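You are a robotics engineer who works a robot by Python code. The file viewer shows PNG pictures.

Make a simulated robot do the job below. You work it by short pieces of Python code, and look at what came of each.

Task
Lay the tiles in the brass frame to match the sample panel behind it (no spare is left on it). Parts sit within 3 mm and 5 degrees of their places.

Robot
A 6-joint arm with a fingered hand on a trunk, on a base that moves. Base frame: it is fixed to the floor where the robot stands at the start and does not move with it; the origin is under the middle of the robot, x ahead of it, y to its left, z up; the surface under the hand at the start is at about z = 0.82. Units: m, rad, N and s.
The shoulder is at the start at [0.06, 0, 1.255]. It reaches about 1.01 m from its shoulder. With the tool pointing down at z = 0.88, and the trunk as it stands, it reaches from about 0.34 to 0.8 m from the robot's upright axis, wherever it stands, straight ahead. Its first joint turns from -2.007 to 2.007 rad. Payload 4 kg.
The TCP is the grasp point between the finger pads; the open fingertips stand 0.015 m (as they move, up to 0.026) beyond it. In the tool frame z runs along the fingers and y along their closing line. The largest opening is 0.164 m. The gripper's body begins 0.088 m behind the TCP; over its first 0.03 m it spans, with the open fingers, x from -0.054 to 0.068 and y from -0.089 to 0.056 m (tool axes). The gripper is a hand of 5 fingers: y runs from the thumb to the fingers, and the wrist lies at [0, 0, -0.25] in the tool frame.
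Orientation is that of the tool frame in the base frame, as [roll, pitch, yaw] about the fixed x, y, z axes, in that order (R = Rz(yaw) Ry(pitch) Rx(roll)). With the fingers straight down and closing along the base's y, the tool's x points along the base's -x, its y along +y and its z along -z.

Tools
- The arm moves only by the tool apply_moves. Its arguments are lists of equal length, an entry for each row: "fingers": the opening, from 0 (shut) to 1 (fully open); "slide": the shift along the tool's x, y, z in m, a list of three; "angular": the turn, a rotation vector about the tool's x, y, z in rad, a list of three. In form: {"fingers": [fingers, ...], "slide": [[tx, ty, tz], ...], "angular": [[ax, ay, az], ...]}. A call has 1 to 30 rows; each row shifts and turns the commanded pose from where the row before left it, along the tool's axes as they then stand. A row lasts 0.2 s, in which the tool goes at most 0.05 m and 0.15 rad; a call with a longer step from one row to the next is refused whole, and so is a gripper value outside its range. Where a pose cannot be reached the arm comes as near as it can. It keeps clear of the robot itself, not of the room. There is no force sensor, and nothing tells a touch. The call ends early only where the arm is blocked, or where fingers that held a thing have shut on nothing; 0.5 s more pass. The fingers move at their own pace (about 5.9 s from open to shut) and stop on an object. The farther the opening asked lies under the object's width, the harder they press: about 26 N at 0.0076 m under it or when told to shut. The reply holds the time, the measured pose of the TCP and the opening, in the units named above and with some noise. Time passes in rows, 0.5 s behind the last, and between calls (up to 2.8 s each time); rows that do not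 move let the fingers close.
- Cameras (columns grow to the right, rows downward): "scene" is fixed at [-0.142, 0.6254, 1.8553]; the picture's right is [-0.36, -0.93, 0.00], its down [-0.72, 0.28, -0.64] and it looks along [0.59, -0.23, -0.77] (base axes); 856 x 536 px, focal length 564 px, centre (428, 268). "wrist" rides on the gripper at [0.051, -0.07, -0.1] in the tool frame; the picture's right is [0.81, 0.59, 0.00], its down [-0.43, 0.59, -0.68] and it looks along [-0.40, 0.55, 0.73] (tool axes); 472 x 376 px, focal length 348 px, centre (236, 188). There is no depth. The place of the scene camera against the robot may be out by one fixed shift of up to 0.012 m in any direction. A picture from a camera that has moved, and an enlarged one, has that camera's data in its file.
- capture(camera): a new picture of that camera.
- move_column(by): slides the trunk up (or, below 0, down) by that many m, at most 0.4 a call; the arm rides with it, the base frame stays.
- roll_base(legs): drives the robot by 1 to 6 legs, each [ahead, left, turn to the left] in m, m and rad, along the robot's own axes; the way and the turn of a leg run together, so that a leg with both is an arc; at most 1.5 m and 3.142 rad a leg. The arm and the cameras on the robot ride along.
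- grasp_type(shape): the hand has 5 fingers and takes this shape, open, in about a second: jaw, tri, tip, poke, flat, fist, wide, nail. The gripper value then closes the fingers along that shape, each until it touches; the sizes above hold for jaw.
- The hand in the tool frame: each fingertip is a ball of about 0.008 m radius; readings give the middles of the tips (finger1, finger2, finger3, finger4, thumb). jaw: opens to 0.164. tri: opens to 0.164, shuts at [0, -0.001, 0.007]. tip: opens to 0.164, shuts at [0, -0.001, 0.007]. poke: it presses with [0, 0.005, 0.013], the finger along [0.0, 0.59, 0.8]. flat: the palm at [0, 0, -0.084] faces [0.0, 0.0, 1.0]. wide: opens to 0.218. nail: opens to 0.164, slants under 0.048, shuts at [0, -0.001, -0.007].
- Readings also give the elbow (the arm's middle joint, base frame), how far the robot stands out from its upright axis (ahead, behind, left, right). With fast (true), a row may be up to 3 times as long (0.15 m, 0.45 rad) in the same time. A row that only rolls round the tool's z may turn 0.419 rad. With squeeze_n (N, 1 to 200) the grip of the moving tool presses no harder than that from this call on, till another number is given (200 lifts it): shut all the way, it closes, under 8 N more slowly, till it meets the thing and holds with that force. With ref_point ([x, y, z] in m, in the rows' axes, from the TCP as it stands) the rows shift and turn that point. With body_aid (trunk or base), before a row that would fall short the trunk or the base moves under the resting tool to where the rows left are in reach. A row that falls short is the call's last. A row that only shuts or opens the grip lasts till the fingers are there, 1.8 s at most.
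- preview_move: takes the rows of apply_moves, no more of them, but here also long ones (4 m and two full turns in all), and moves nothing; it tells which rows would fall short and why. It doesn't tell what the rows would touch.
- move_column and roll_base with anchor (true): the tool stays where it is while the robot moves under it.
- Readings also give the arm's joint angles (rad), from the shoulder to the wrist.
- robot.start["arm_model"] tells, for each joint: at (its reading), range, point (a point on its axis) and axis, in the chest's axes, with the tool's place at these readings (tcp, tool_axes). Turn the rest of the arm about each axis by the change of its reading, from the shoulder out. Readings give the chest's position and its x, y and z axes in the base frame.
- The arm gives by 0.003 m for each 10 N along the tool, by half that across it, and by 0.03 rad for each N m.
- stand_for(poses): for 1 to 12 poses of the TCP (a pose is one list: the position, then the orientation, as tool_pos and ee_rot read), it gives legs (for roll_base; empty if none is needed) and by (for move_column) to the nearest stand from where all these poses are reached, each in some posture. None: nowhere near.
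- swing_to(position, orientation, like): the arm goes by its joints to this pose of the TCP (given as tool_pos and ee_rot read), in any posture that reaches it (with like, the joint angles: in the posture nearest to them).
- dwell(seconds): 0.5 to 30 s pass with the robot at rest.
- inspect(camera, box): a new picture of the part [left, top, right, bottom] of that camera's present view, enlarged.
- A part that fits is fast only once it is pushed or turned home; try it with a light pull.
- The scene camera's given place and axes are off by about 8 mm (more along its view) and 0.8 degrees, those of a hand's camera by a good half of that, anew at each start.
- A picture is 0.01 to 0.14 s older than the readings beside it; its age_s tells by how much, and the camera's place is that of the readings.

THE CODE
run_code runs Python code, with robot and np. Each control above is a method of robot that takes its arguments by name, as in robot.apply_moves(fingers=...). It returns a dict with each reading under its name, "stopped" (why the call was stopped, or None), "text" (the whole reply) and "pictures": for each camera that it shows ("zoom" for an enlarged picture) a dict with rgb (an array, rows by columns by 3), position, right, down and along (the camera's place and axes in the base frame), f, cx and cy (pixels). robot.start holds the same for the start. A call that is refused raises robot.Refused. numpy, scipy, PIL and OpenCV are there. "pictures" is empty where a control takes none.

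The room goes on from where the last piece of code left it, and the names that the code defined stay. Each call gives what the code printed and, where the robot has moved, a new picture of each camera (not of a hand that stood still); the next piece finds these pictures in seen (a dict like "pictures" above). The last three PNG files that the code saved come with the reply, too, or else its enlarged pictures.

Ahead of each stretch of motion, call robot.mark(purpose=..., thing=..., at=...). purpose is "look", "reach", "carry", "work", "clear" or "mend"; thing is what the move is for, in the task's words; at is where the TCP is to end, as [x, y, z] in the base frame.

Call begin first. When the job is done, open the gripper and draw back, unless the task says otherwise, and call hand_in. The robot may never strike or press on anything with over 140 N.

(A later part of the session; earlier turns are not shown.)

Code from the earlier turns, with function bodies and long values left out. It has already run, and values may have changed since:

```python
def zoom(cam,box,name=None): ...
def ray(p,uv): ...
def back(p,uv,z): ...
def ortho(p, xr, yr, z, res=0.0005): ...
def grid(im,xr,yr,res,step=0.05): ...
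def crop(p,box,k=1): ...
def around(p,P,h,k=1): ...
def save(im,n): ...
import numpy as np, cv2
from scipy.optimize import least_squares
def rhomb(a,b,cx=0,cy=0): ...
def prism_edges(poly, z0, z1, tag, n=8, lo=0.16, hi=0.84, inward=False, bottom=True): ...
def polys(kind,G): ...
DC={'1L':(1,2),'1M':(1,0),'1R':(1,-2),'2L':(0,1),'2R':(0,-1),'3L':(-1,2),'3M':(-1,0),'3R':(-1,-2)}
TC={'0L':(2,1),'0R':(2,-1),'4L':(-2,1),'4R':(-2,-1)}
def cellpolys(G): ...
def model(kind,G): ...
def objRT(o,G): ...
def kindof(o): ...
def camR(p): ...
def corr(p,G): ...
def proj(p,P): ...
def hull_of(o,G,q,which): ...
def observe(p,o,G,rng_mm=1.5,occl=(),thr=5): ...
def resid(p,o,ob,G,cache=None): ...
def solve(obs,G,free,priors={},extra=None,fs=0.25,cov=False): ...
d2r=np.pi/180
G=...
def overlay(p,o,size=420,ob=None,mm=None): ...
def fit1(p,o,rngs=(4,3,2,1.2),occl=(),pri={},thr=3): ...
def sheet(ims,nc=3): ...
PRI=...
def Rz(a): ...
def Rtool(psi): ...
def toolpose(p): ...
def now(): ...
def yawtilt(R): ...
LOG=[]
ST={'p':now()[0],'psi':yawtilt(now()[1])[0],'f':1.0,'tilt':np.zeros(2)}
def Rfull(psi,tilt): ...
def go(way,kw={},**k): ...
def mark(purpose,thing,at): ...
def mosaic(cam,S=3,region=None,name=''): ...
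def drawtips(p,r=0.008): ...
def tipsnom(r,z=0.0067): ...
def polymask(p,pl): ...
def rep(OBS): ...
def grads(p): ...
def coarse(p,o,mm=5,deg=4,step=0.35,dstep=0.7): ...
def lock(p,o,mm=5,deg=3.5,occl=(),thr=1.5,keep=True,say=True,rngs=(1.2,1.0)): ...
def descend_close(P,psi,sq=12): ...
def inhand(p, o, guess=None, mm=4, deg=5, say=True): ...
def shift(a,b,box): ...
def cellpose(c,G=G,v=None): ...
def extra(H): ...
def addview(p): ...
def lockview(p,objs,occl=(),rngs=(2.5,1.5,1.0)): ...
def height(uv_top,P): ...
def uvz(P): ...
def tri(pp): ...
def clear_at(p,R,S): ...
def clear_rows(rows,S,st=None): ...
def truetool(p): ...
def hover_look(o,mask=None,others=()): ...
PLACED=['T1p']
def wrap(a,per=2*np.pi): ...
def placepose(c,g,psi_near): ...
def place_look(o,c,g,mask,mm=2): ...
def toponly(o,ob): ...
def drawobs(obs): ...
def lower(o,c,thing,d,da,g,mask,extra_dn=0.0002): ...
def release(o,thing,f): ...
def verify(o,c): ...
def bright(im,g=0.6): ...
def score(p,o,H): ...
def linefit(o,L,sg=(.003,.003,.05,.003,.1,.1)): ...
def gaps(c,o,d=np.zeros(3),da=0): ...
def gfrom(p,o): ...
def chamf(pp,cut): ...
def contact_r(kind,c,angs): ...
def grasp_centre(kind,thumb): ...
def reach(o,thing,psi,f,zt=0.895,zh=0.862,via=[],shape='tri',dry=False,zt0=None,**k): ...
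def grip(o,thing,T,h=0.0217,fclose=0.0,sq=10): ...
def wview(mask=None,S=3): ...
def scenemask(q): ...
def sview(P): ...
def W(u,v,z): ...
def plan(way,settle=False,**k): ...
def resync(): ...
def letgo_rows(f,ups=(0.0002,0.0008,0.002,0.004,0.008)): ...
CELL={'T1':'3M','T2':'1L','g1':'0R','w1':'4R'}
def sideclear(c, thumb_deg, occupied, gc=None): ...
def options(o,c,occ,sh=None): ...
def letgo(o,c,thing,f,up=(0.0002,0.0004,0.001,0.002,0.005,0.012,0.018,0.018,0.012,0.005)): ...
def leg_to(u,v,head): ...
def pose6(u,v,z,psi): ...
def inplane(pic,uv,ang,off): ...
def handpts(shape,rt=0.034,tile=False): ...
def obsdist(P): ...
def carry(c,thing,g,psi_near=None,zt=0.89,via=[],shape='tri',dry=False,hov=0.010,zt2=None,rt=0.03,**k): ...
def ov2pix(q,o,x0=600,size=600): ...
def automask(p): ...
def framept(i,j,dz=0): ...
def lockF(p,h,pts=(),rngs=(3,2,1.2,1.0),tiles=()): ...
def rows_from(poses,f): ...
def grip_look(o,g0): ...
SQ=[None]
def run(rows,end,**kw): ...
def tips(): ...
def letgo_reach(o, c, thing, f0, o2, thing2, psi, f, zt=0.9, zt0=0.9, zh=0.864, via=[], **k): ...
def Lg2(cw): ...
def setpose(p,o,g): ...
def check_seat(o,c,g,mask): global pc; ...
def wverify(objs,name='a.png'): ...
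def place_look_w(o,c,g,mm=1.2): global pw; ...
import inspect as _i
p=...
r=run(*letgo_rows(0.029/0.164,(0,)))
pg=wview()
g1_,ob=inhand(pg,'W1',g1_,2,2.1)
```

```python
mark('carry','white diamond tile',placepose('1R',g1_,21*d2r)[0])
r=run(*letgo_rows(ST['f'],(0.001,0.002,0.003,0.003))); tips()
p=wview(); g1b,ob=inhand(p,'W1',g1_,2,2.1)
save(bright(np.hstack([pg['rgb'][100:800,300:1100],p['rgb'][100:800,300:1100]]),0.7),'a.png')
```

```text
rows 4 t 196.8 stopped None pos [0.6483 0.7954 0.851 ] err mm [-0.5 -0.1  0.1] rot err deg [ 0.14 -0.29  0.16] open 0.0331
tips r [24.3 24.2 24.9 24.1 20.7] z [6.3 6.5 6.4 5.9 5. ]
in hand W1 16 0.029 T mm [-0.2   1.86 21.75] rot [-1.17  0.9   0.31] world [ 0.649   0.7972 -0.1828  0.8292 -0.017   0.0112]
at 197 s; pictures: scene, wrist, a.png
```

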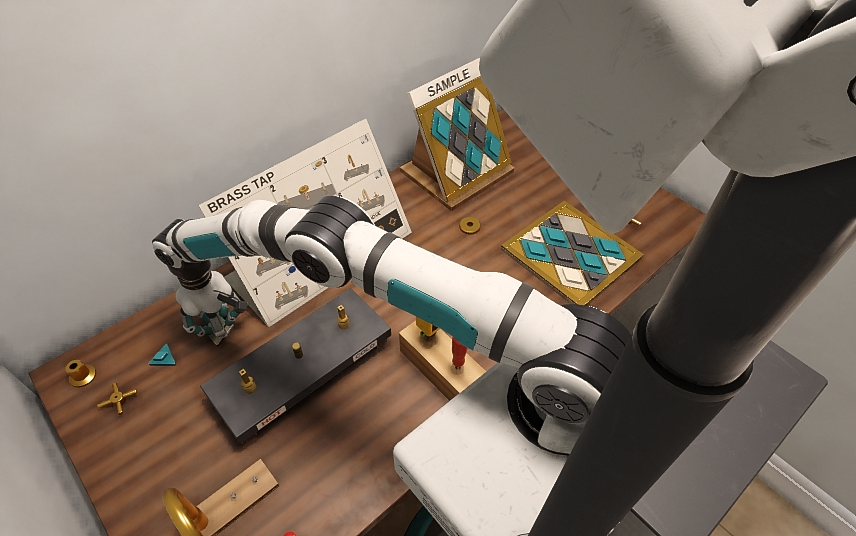

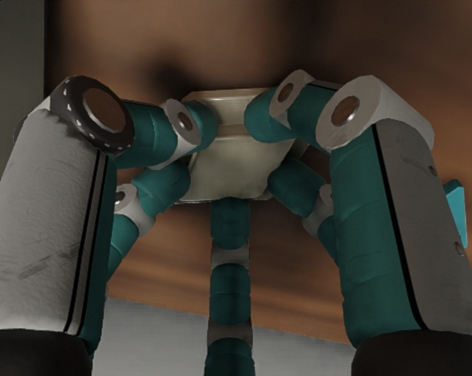

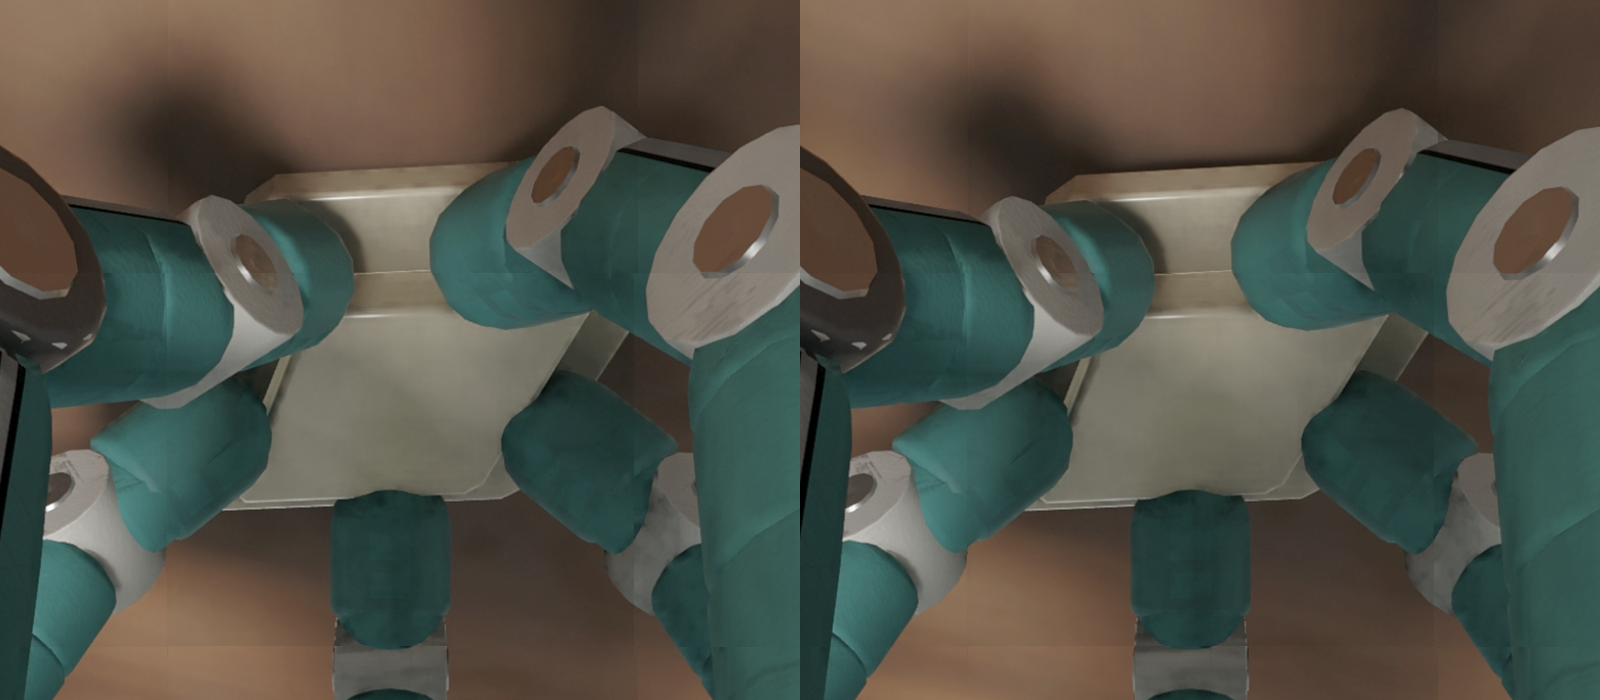

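```python
g1_=g1b; pg=p
SQ[0]=4.5
r=carry('1R','white diamond tile',g1_,psi_near=21*d2r,zt=0.93,zt2=0.93,via=[W(.79,.535,1.03),W(.65,.31,1.11),W(.57,.10,1.115)],shape='jaw',rt=0.025,hov=0.010,turn=(0.15,0.92),acc=0.012,rad=0.09,vmax=0.047)
tips()
d,da,g2_=place_look_w('W1','1R',g1_)
```

```text
clearance (np.float64(0.0175), 'card', 0) 34 psi 20.721382014315257 every row is in reach
rows 34 t 205.2 stopped None pos [ 0.6572 -0.0795  0.864 ] err mm [1.5 1.1 0.8] rot err deg [-0.09 -0.29  0.1 ] open 0.0329
tips r [24.8 25.6 26.2 24.9 22.1] z [6.7 6.5 7.1 6.6 5.4]
in hand W1 19 0.056 T mm [-0.28  2.07 21.69] rot [-1.13  0.89  0.57] world [ 0.6568 -0.0775  0.3732  0.8423 -0.0231  0.0115]
W116_/F:14:0.05
[] [ 0.5 -0.3 -0.3 -0.2  0.8  0.2]
d [ -0.93  -1.03 -10.88] -0.38 tool-cmd [0.8 0.8 0.8] [-0.4  0.8  0.7]
W116_/F:14:0.18 W116_/T2p:19:0.29 W116_/g1p:12:0.15 W116_/G2p:6:0.55 W116_/w2p:42:0.21 W116_/T4p:13:0.43 W116_/T3p:10:0.03
[] [ 0.1 -0.4 -0.7 -0.1  1.4 -2.2]
d [ -1.16  -0.62 -11.13] -0.5 tool-cmd [1.1 0.4 1.1] [-0.4  0.8  0.7]
at 205 s; pictures: scene, wrist, b.png, a.png
```

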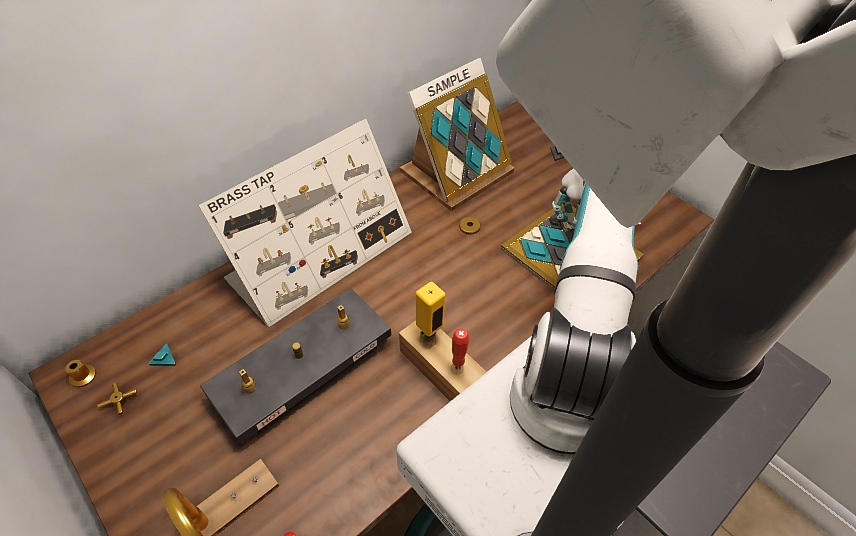

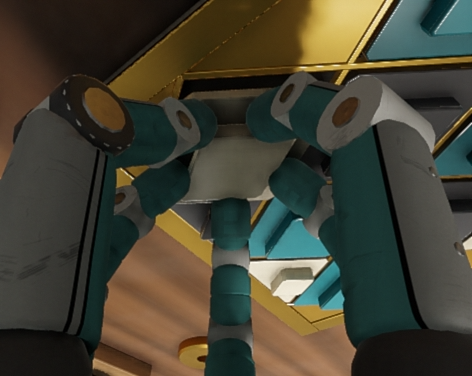

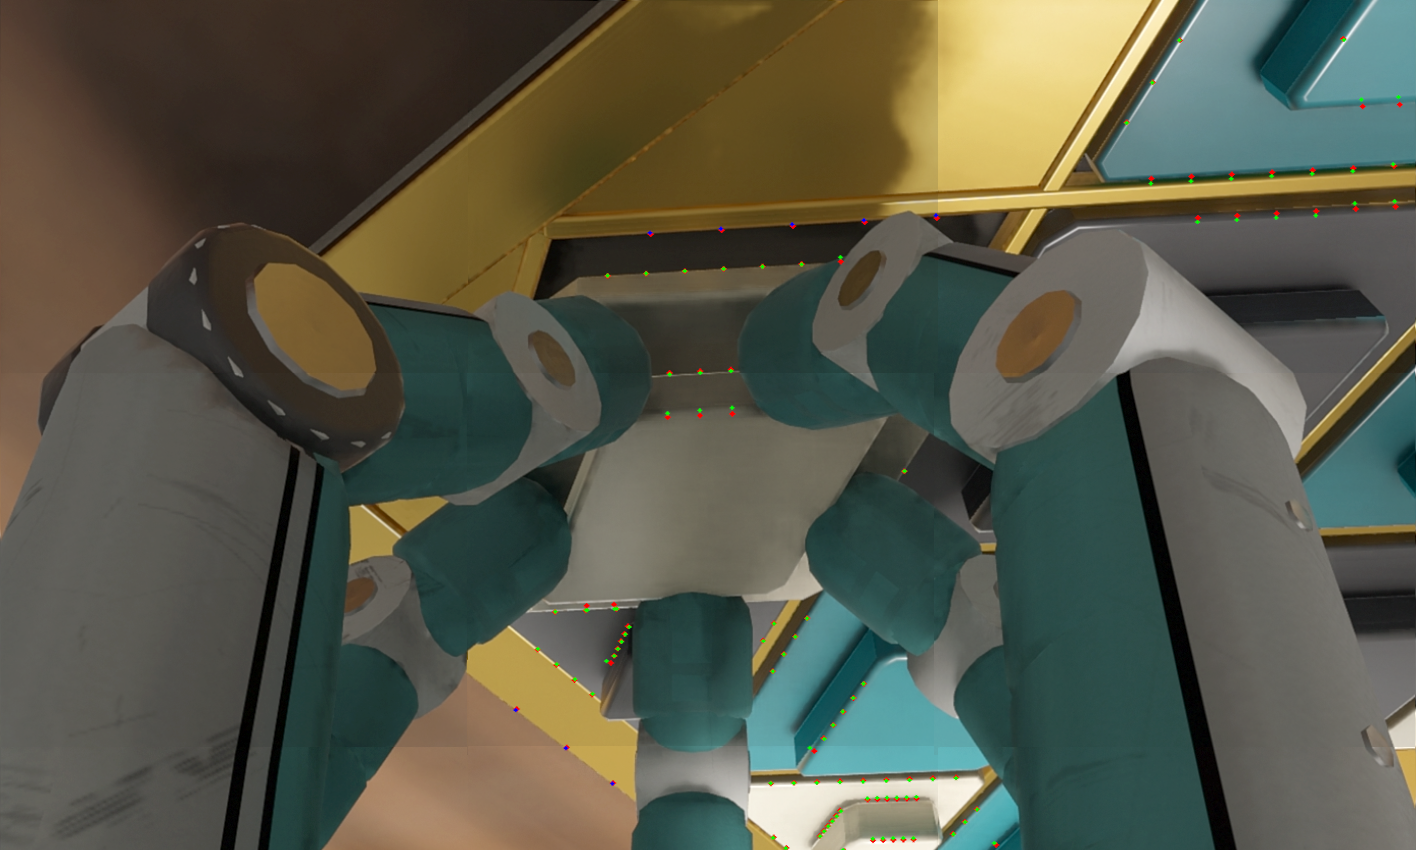

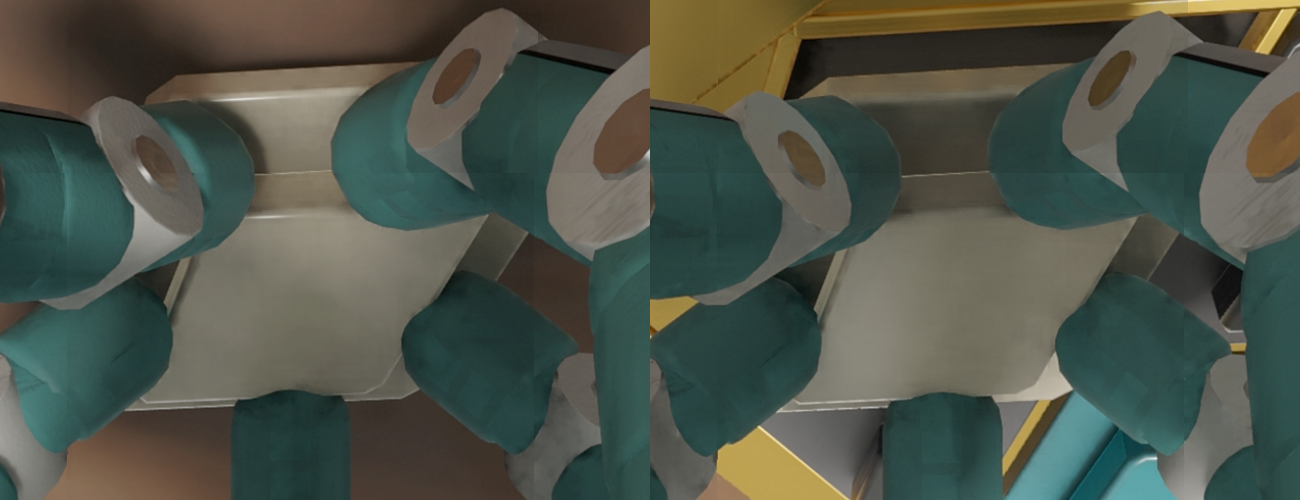

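```python
d=np.array([-0.00105,-0.0008,-0.0110]); da=-0.45*d2r
res=lower('W1','1R','white diamond tile',d+[0,0,0.0005],da,g2_,None,extra_dn=0.0); tips()
```

```text
rows 3 t 206.0 stopped None pos [ 0.6551 -0.0829  0.8554] err mm [ 0.4 -1.4  2.7] rot err deg [-0.13 -0.09 -0.03] open 0.0335
[0.6545, -0.0792, 0.8553]
W117_/F:9:0.03
[] [-0.1  0.2 -0.  -0.  -0.1 -0.3]
W117_/F:9:0.05 W117_/T2p:18:0.35 W117_/g1p:18:0.38 W117_/G2p:2:0.13 W117_/w2p:34:0.27 W117_/T4p:11:0.17 W117_/T3p:10:0.07
[] [-0.4  0.1  0.4 -0.7  0.7 -2. ]
by hand pose: tile - cell [-0.1  -1.72  2.17] -0.11
tips r [24.  23.6 24.5 26.1 22.1] z [6.3 6.4 5.5 5.8 5.4]
at 206 s; pictures: scene, wrist, a.png
```

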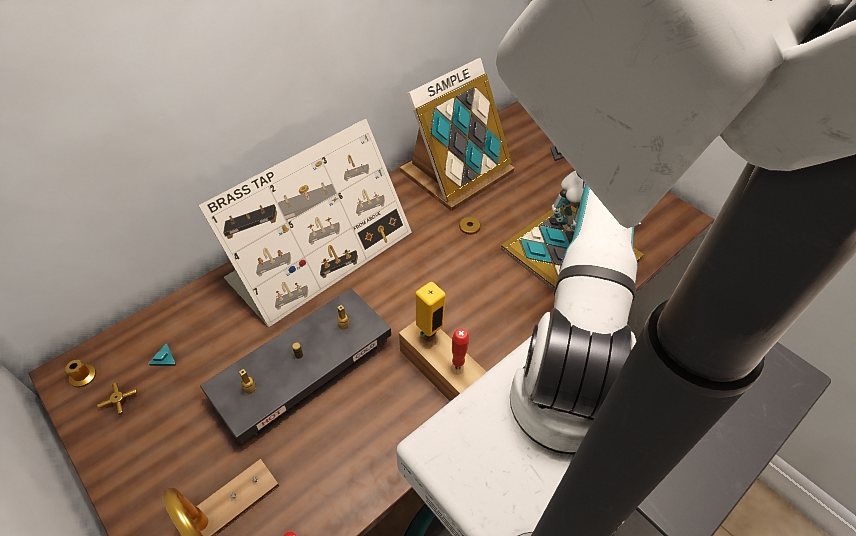

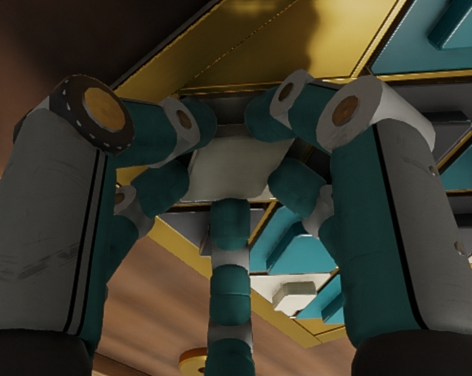

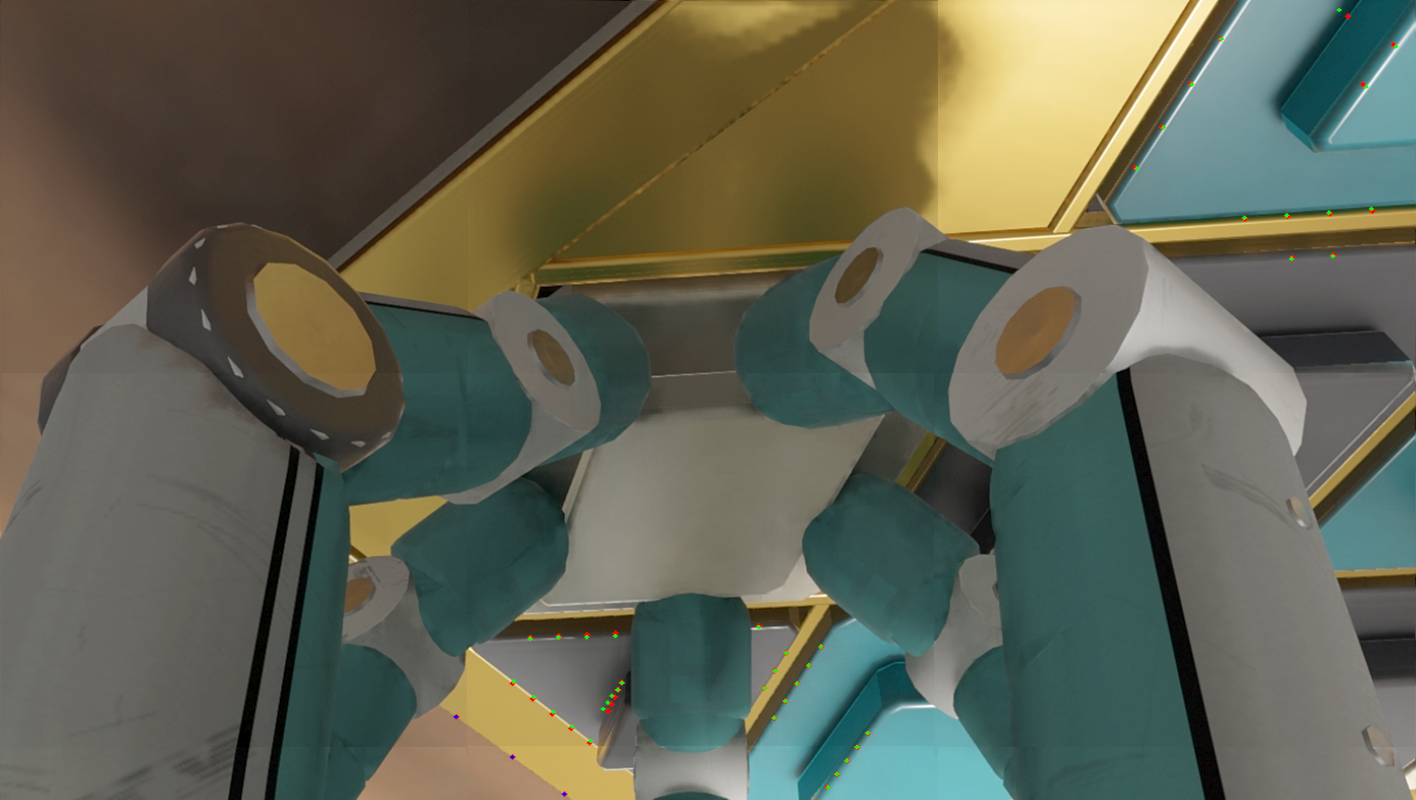

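```python
p=wview(); g3_,obh=inhand(p,'W1',g2_,1.0,1.4)
PRI['v_'+p['name']]=(np.zeros(6),np.array([.0012]*3+[.003]*3))
P,th=cellpose('1R')
for tiles,rn in (((),(3,2,1.2)),(PLACED,(1.5,1.0))):
    ob=lockF(p,'W1h',rngs=rn,tiles=tiles); setpose(p,'W1h',g2_); v=G['o_W1h']; print(((v[[0,1,3]]-P)*1e3).round(2),wrap(v[2]-th,np.pi)/d2r, (p['tool'][0]-ST['p'])*1e3)
print({k:v for k,v in G.items() if not k.startswith(('v_','o_'))})
save(bright(p['rgb'][150:750,400:1100],0.7),'a.png')
```

```text
in hand W1 14 0.058 T mm [-0.42  2.57 21.42] rot [-0.27  0.21  1.01] world [ 0.6546 -0.0803  0.3709  0.834  -0.0074  0.003 ]
W118_/F:9:0.03
[] [-0.1  0.1 -0.  -0.1 -0.1 -0.2]
[-0.44 -2.    2.43] -0.21567953852363062 [ 0.447  -1.4383  2.7436]
W118_/F:9:0.05 W118_/T2p:19:0.35 W118_/g1p:18:0.39 W118_/G2p:2:0.10 W118_/w2p:35:0.26 W118_/T4p:11:0.17 W118_/T3p:10:0.07
[] [-0.4  0.1  0.4 -0.7  0.7 -2. ]
[-0.11 -1.71  2.16] -0.10823153524480554 [ 0.447  -1.4383  2.7436]
{'z0': array([0.8205]), 'gD': array([0.0505, 0.0323, 0.0299, 0.0193]), 'gT': array([0.0282, 0.0203, 0.0308, 0.0152, 0.01  ]), 'gH': array([0.0061, 0.0098]), 'gF': array([0.0549, 0.0349, 0.0027, 0.011 , 0.0153, 0.1239, 0.1186, 0.0161, 0.1086]), 'c_scene': array([ 0.0052, -0.0016, -0.0048,  0.0035, -0.0014, -0.015 ]), 'c_wrist': array([ 0.0016,  0.0011, -0.0016,  0.0066,  0.0056, -0.0002])}
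at 206 s; pictures: a.png
```

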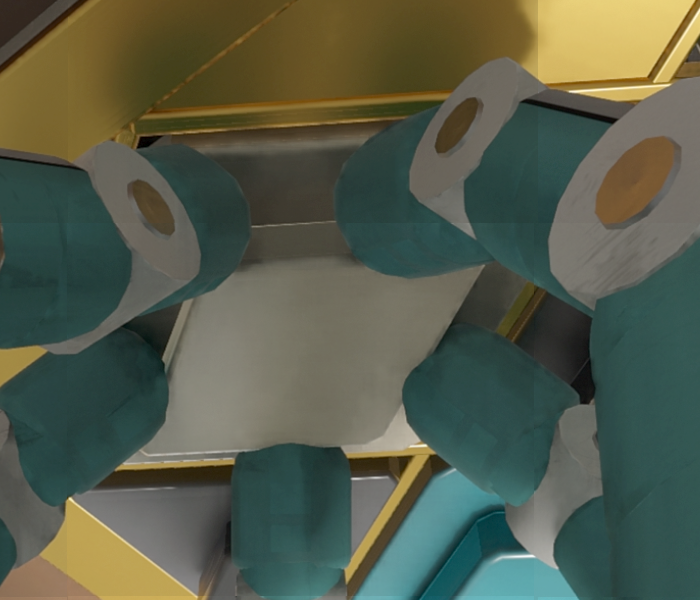

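```python
R=Rfull(ST['psi'],ST['tilt']); stp=np.array([0.0001,0.0009,-0.0016])
mark('carry','white diamond tile',ST['p']+stp)
r=run(dict(fingers=[ST['f']],slide=[(R.T@stp).tolist()],angular=[[0,0,0]]),dict(p=ST['p']+stp)); print(r['tool_pos']); tips()
check_seat('W1','1R',g2_,None)
g3_,obh=inhand(pc,'W1',g2_,1.0,1.4)
```

```text
rows 1 t 206.7 stopped None pos [ 0.6551 -0.0826  0.8553] err mm [ 0.4 -2.1  4.2] rot err deg [-0.13 -0.19 -0.05] open 0.034
[0.6545, -0.079, 0.8551]
tips r [25.  23.6 24.5 26.1 22.1] z [6.2 6.4 5.5 5.8 5.4]
W119_/F:9:0.03
[] [-0.1  0.2 -0.1 -0.  -0.  -0.3]
W119_/F:9:0.04 W119_/T2p:18:0.31 W119_/g1p:17:0.20 W119_/G2p:2:0.61 W119_/w2p:35:0.29 W119_/T4p:10:0.17 W119_/T3p:10:0.06
[] [-0.5  0.2  0.5 -0.8  0.9 -2. ]
by hand pose: tile - cell [-0.01 -1.43  1.95] -0.12
in hand W1 16 0.05 T mm [-1.32  2.32 21.42] rot [-0.26  0.31  1.14] world [ 0.6556 -0.0801  0.3728  0.8339 -0.0078  0.0032]
at 207 s; pictures: scene, wrist, a.png
```

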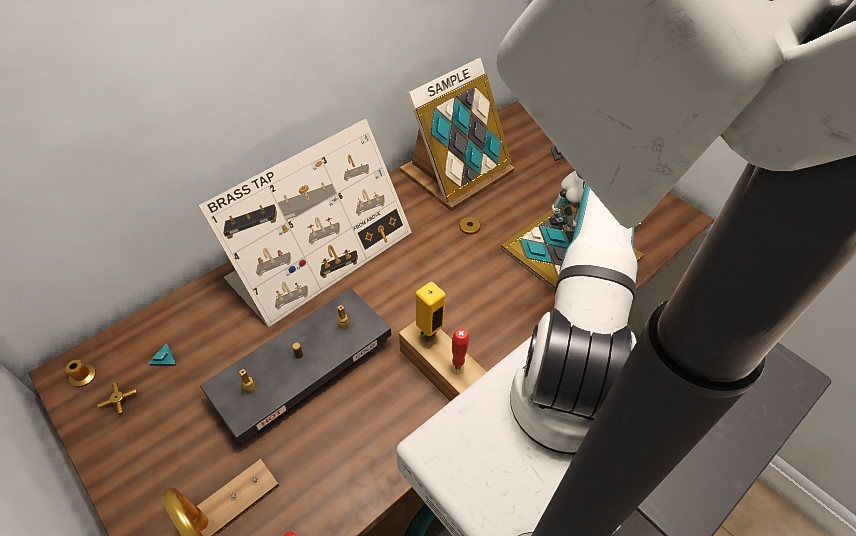

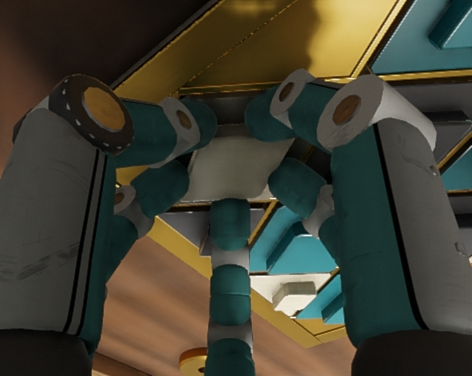

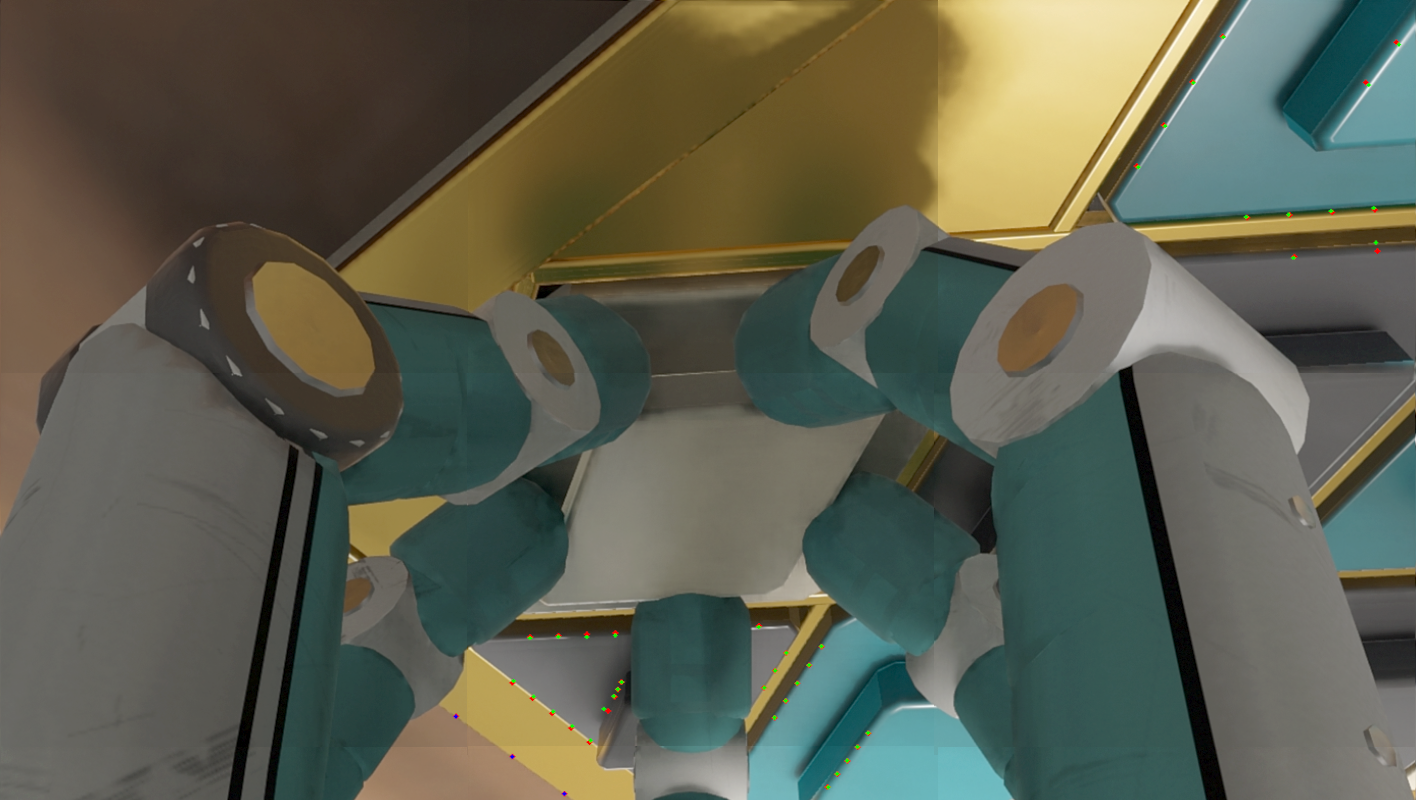

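```python
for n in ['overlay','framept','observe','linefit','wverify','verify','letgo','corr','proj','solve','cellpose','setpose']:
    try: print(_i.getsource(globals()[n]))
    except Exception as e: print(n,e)
save(bright(pc['rgb'],0.65),'a.png')
```

```text
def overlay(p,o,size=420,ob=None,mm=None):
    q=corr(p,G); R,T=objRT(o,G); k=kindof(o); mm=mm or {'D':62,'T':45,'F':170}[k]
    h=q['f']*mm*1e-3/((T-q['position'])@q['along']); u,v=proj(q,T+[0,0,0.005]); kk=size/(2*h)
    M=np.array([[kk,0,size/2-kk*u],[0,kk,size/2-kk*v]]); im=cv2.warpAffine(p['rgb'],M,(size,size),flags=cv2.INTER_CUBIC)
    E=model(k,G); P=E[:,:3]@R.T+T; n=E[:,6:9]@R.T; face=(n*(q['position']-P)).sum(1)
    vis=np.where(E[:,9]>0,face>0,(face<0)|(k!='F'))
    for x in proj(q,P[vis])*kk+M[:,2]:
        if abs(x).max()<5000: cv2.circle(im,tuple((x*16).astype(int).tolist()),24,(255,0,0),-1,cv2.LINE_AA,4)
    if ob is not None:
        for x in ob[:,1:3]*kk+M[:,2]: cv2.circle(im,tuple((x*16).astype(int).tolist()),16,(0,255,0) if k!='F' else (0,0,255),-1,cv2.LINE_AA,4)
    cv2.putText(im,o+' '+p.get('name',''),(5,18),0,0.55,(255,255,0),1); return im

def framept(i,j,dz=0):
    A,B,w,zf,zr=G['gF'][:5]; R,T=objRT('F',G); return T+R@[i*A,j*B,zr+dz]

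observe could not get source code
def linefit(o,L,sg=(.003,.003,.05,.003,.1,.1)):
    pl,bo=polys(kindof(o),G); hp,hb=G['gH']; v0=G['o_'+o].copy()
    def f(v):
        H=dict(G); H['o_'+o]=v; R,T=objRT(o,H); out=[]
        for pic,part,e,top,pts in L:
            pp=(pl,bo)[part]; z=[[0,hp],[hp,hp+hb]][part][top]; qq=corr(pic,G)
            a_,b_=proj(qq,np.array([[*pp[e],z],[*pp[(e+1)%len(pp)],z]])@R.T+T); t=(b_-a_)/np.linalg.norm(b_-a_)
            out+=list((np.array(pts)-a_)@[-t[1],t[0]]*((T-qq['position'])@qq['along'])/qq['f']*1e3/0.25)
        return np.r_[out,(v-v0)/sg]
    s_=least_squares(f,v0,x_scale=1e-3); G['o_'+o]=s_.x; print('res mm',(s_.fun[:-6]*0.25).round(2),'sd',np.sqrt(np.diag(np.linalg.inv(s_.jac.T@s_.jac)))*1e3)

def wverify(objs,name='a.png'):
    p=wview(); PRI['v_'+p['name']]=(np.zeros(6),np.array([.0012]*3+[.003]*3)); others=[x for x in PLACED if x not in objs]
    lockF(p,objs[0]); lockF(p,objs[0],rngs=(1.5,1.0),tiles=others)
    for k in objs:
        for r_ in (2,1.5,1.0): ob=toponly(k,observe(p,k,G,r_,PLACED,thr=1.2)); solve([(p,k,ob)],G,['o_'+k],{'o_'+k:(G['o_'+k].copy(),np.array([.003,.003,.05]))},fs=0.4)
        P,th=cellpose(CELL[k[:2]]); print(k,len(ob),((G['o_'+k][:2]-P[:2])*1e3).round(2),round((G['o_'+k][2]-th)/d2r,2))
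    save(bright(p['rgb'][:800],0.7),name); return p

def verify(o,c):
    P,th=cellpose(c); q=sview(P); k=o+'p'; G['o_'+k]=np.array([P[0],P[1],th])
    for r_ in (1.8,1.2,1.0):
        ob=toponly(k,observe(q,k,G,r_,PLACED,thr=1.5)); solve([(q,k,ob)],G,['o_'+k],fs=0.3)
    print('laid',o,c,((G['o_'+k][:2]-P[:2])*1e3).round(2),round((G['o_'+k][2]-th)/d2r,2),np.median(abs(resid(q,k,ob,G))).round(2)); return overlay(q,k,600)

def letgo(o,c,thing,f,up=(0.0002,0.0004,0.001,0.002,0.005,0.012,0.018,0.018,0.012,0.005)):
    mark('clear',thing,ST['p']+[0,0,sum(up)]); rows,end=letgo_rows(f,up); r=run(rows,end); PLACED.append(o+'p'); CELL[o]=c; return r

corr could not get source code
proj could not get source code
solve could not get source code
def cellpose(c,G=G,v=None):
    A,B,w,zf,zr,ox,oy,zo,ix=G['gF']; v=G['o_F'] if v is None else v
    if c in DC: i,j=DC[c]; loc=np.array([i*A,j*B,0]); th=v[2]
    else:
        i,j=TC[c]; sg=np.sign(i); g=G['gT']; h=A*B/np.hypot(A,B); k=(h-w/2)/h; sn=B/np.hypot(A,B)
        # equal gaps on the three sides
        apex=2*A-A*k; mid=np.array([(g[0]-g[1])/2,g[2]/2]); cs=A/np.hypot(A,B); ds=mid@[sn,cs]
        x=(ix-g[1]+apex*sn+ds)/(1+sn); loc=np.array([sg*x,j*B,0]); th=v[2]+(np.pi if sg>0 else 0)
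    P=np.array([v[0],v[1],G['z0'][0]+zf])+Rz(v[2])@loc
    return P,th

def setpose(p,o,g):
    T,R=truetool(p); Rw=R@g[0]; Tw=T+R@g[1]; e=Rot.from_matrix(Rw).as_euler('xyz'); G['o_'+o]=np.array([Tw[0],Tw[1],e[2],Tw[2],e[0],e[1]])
at 207 s; pictures: a.png
```

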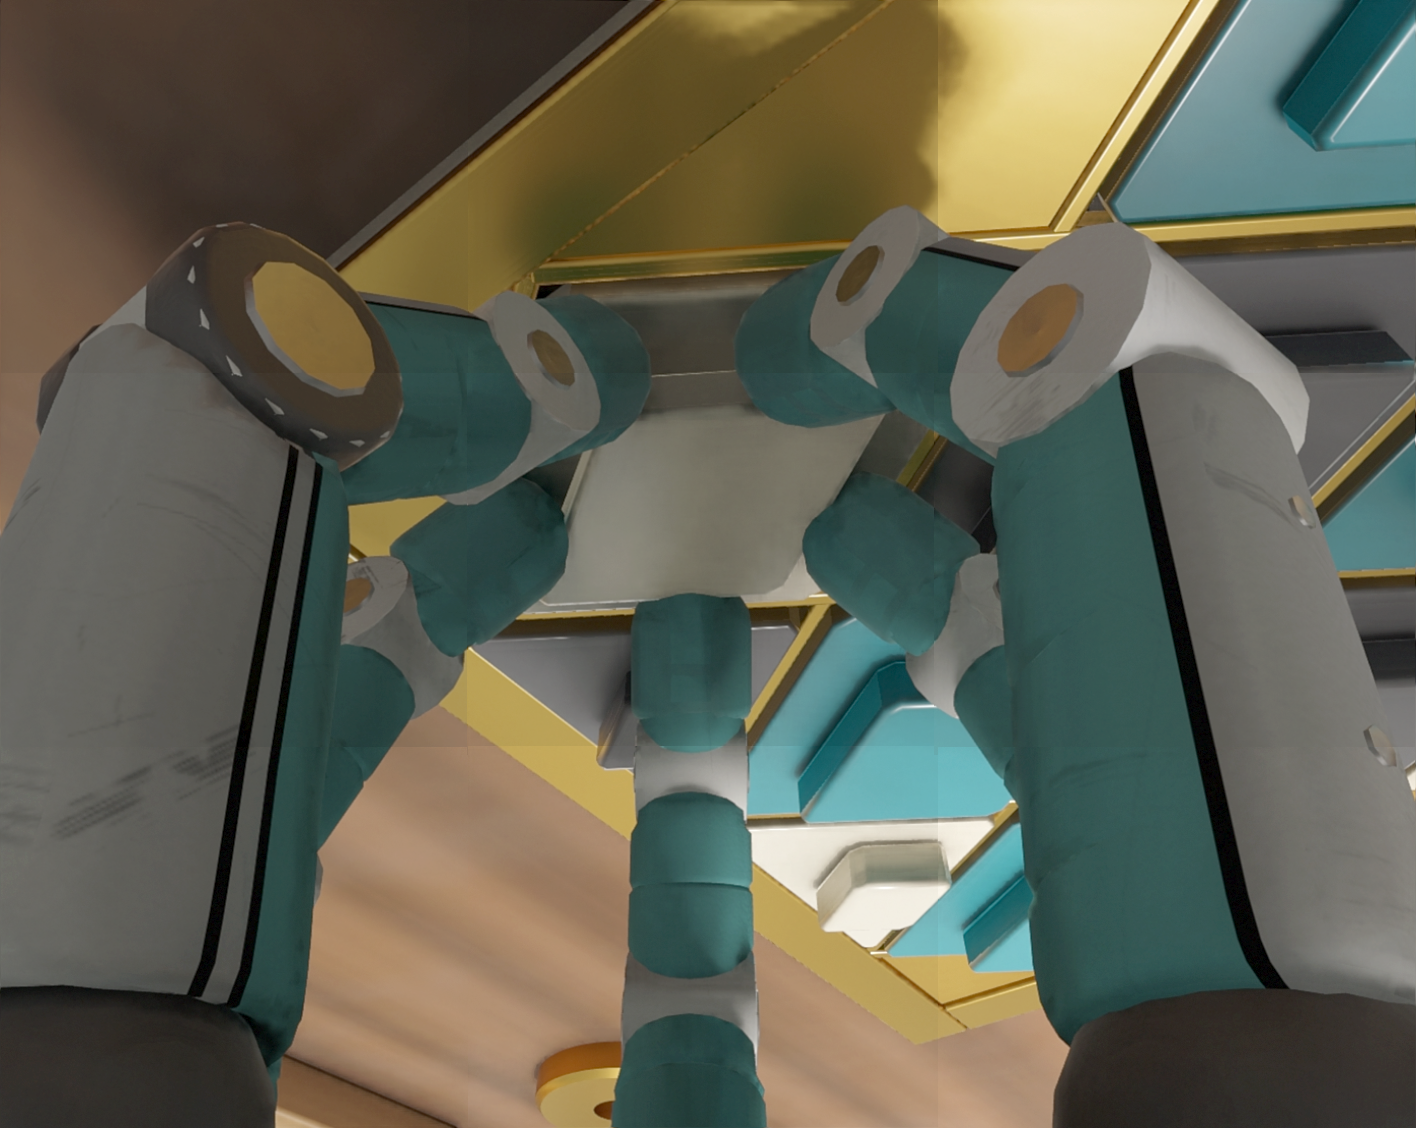

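```python
A_,B_,w_,zf_,zr_,ox_,oy_,zo_,ix_=G['gF']; RF,TF=objRT('F',G)
def fp(x,y,z): return TF+RF@[x,y,z]
def drawF(p,H,box=None):
    im=bright(p['rgb'],0.65).copy(); q=corr(p,H)
    def ln(a,b,col=(255,0,0)):
        for t in np.linspace(0,1,60):
            X=a+(b-a)*t
            if (X-q['position'])@q['along']>0.03:
                x=proj(q,X)
                if abs(x).max()<3000: cv2.circle(im,tuple((x*16).astype(int).tolist()),20,col,-1,cv2.LINE_AA,4)
    for c,(i,j) in DC.items():
        cs=[(i+1,j),(i,j+1),(i-1,j),(i,j-1)]
        for k in range(4): ln(framept(*cs[k]),framept(*cs[(k+1)%4]))
    cs=[(ox_,oy_),(ox_,-oy_),(-ox_,-oy_),(-ox_,oy_)]
    for k in range(4): ln(fp(*cs[k],zo_),fp(*cs[(k+1)%4],zo_),(0,0,255))
    return im
LN=[((fp(ox_,-oy_,zo_),fp(ox_,oy_,zo_)),[(440,706),(630,838),(917,1043)]),
    ((fp(ox_,oy_,zo_),fp(0,oy_,zo_)),[(917,1043),(1035,1010)])]
PT=[((1,-3),(532,272)),((0,-2),(1060,238)),((1,-1),(825,599))]
def f(v):
    H=dict(G); H['v_'+pc['name']]=v; q=corr(pc,H); out=[]
    for (a,b),pts in LN:
        a_,b_=proj(q,np.array([a,b])); t=(b_-a_)/np.linalg.norm(b_-a_); out+=list((np.array(pts)-a_)@[-t[1],t[0]]/1.5)
    for ij,uv in PT: out+=list((proj(q,framept(*ij))-uv)/2.5)
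    return np.r_[out,v/np.array([.003]*3+[.004]*3)]
s_=least_squares(f,np.zeros(6),x_scale=1e-3); print(s_.x*1e3,s_.fun.round(1))
G['v_'+pc['name']]=s_.x
for g in (g2_,g3_):
    setpose(pc,'W1h',g); v=G['o_W1h']; print(((v[[0,1,3]]-P)*1e3).round(2),wrap(v[2]-th,np.pi)/d2r,v[4:]/d2r)
save(drawF(pc,G),'a.png')
```

```text
[-0.0568  0.5253  1.7495 -1.9373 -0.0313 -0.3632] [ 0.8 -0.9 -0.4 -0.4  0.5 -0.6  0.7 -0.3 -0.   1.5 -0.9 -0.   0.2  0.6 -0.5 -0.  -0.1]
[ 0.05 -0.13  1.38] -0.22700204611121247 [-1.2391  0.6803]
[0.94 0.47 1.66] 0.3440619726867168 [-0.3686  0.1021]
at 207 s; pictures: a.png
```

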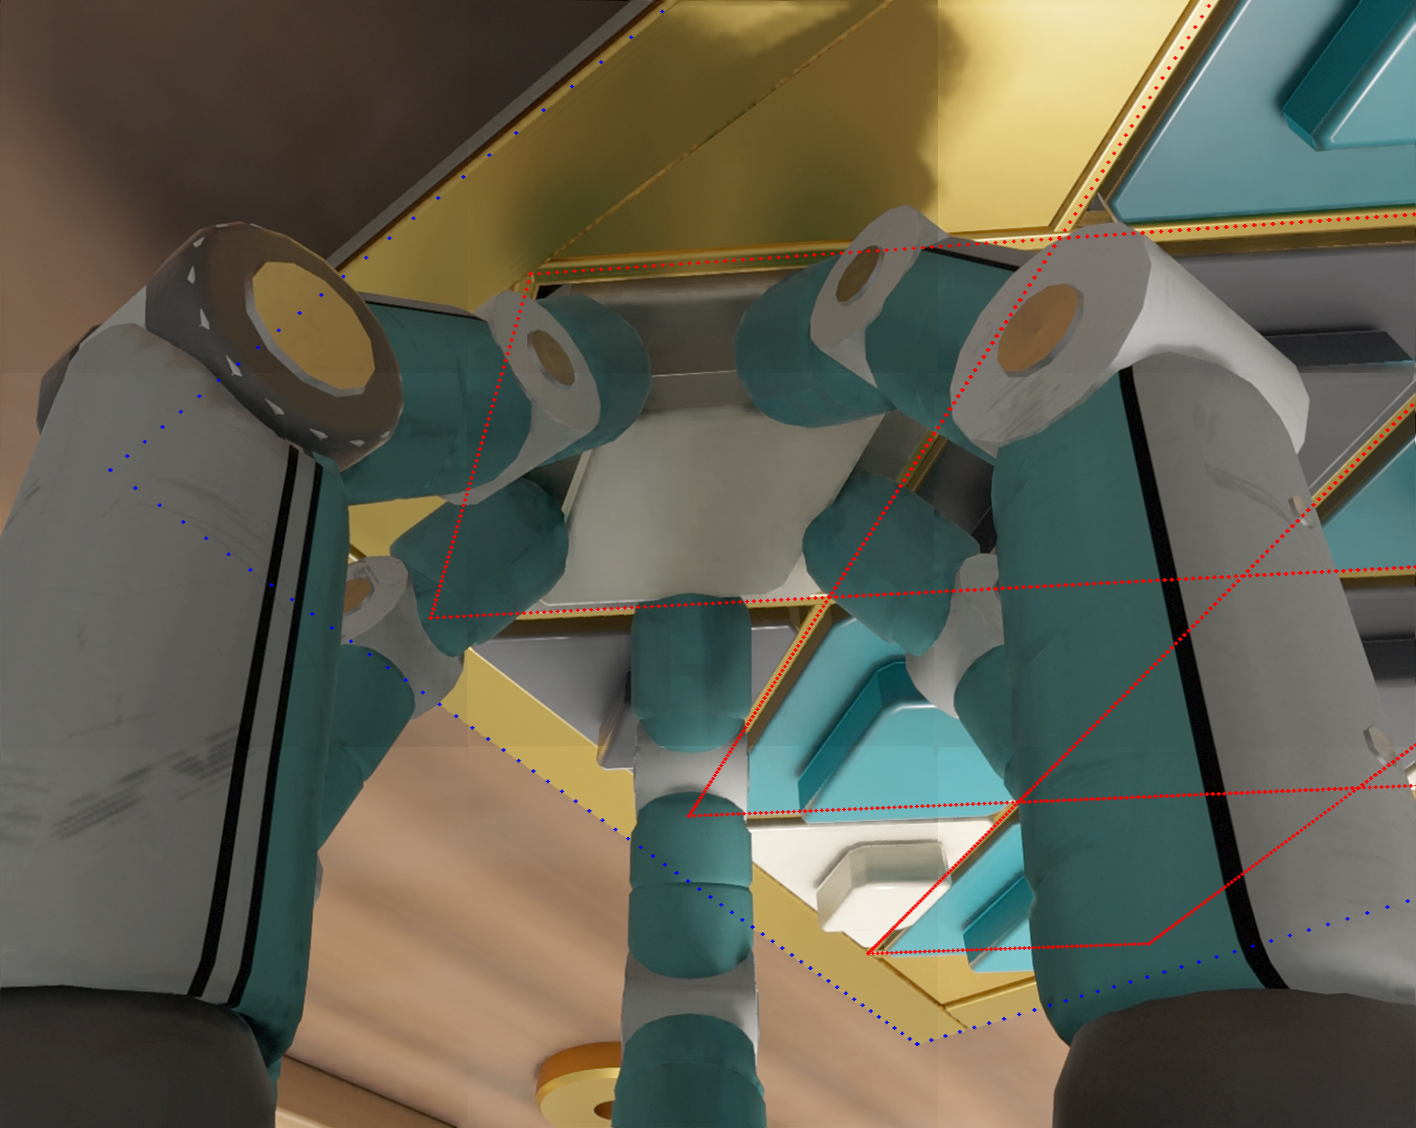

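```python
st0=robot.start['pictures']['wrist']['rgb']; print(robot.start['opening'])
q0=corr(pc,G); eu=np.array(W(1,0,0))-np.array(W(0,0,0)); ev=np.array(W(0,1,0))-np.array(W(0,0,0)); print(eu,ev)
ims=[]
for du,dv,dz in ((0,0,0.14),(-0.08,0,0.14),(-0.12,0.0,0.16),(-0.12,0.03,0.16),(-0.14,0,0.2),(-0.10,-0.02,0.16)):
    q=dict(q0); q['position']=q0['position']+eu*du+ev*dv+[0,0,dz]; im=st0.copy()
    for c in list(DC)+list(TC):
        x=proj(q,cellpose(c)[0])/3; cv2.putText(im,c,(int(x[0])-10,int(x[1])+5),0,0.5,(255,0,0),2)
    cs=[(ox_,oy_),(ox_,-oy_),(-ox_,-oy_),(-ox_,oy_)]
    cv2.polylines(im,[(proj(q,np.array([fp(*c,zo_) for c in cs]))/3).astype(np.int32)],True,(0,0,255),1)
    ims.append(im)
save(np.vstack([np.hstack(ims[:3]),np.hstack(ims[3:])]),'a.png')
```

```text
0.1639
[0.9346 0.3556 0.    ] [-0.3556  0.9346  0.    ]
at 207 s; pictures: a.png
```

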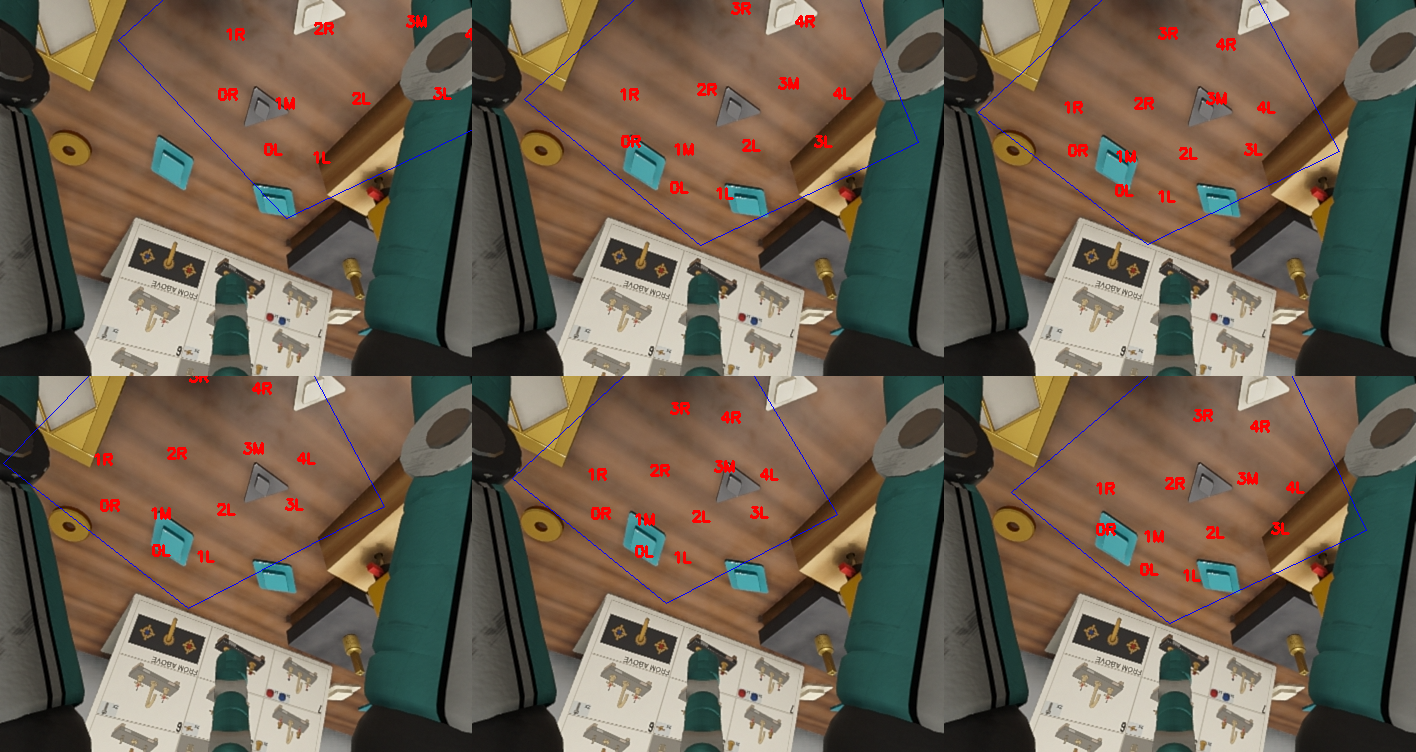

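```python
endp=np.array([0.655,-0.081,0.855])+eu*-0.125+ev*-0.01+[0,0,0.16]
mark('clear','white diamond tile',endp)
r=run(*letgo_rows(0.043/0.164,(0.0034,0.0))); tips(); print(r['tool_pos'])
PLACED.append('W1p'); CELL['W1']='1R'
p=wview(); save(bright(np.hstack([pc['rgb'][150:750,400:1100],p['rgb'][150:750,400:1100]]),0.7),'a.png')
p0=ST['p']; rows,end=plan([p0+[0,0,0.09],endp],f=1.0,rad=0.05,acc=0.005,vmax=0.03,fat=0.12)
print(len(rows['slide']),np.round(rows['fingers'],2),np.round(rows['slide'],4),clear_rows({k:v[4:] for k,v in rows.items()},handpts('jaw',0.03)) if 0 else '',robot.preview_move(**rows)['text'].split('\n')[0])
```

```text
rows 2 t 207.6 stopped None pos [ 0.6541 -0.0792  0.8554] err mm [-0.6  1.3  0.9] rot err deg [ 0.12 -0.09 -0.05] open 0.0392
tips r [28.  27.5 26.7 29.2 25.4] z [7.3 7.8 8.  6.  5.8]
[0.6546, -0.0795, 0.8545]
17 [0.26 0.26 0.26 1.   1.   1.   1.   1.   1.   1.   1.   1.   1.   1.   1.   1.   1.  ] [[ 0.      0.     -0.0024]
 [ 0.      0.     -0.0071]
 [ 0.      0.     -0.0118]
 [ 0.      0.     -0.0166]
 [ 0.0011 -0.0001 -0.0165]
 [ 0.0038 -0.0004 -0.0161]
 [ 0.0071 -0.0007 -0.0149]
 [ 0.0102 -0.001  -0.013 ]
 [ 0.0126 -0.0012 -0.0107]
 [ 0.0141 -0.0013 -0.0086]
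 [ 0.0144 -0.0014 -0.0081]
 [ 0.0144 -0.0014 -0.0081]
 [ 0.0144 -0.0014 -0.0081]
 [ 0.0144 -0.0014 -0.0081]
 [ 0.0103 -0.001  -0.0058]
 [ 0.0062 -0.0006 -0.0035]
 [ 0.0021 -0.0002 -0.0012]]  every row is in reach
at 208 s; pictures: scene, wrist, a.png
```

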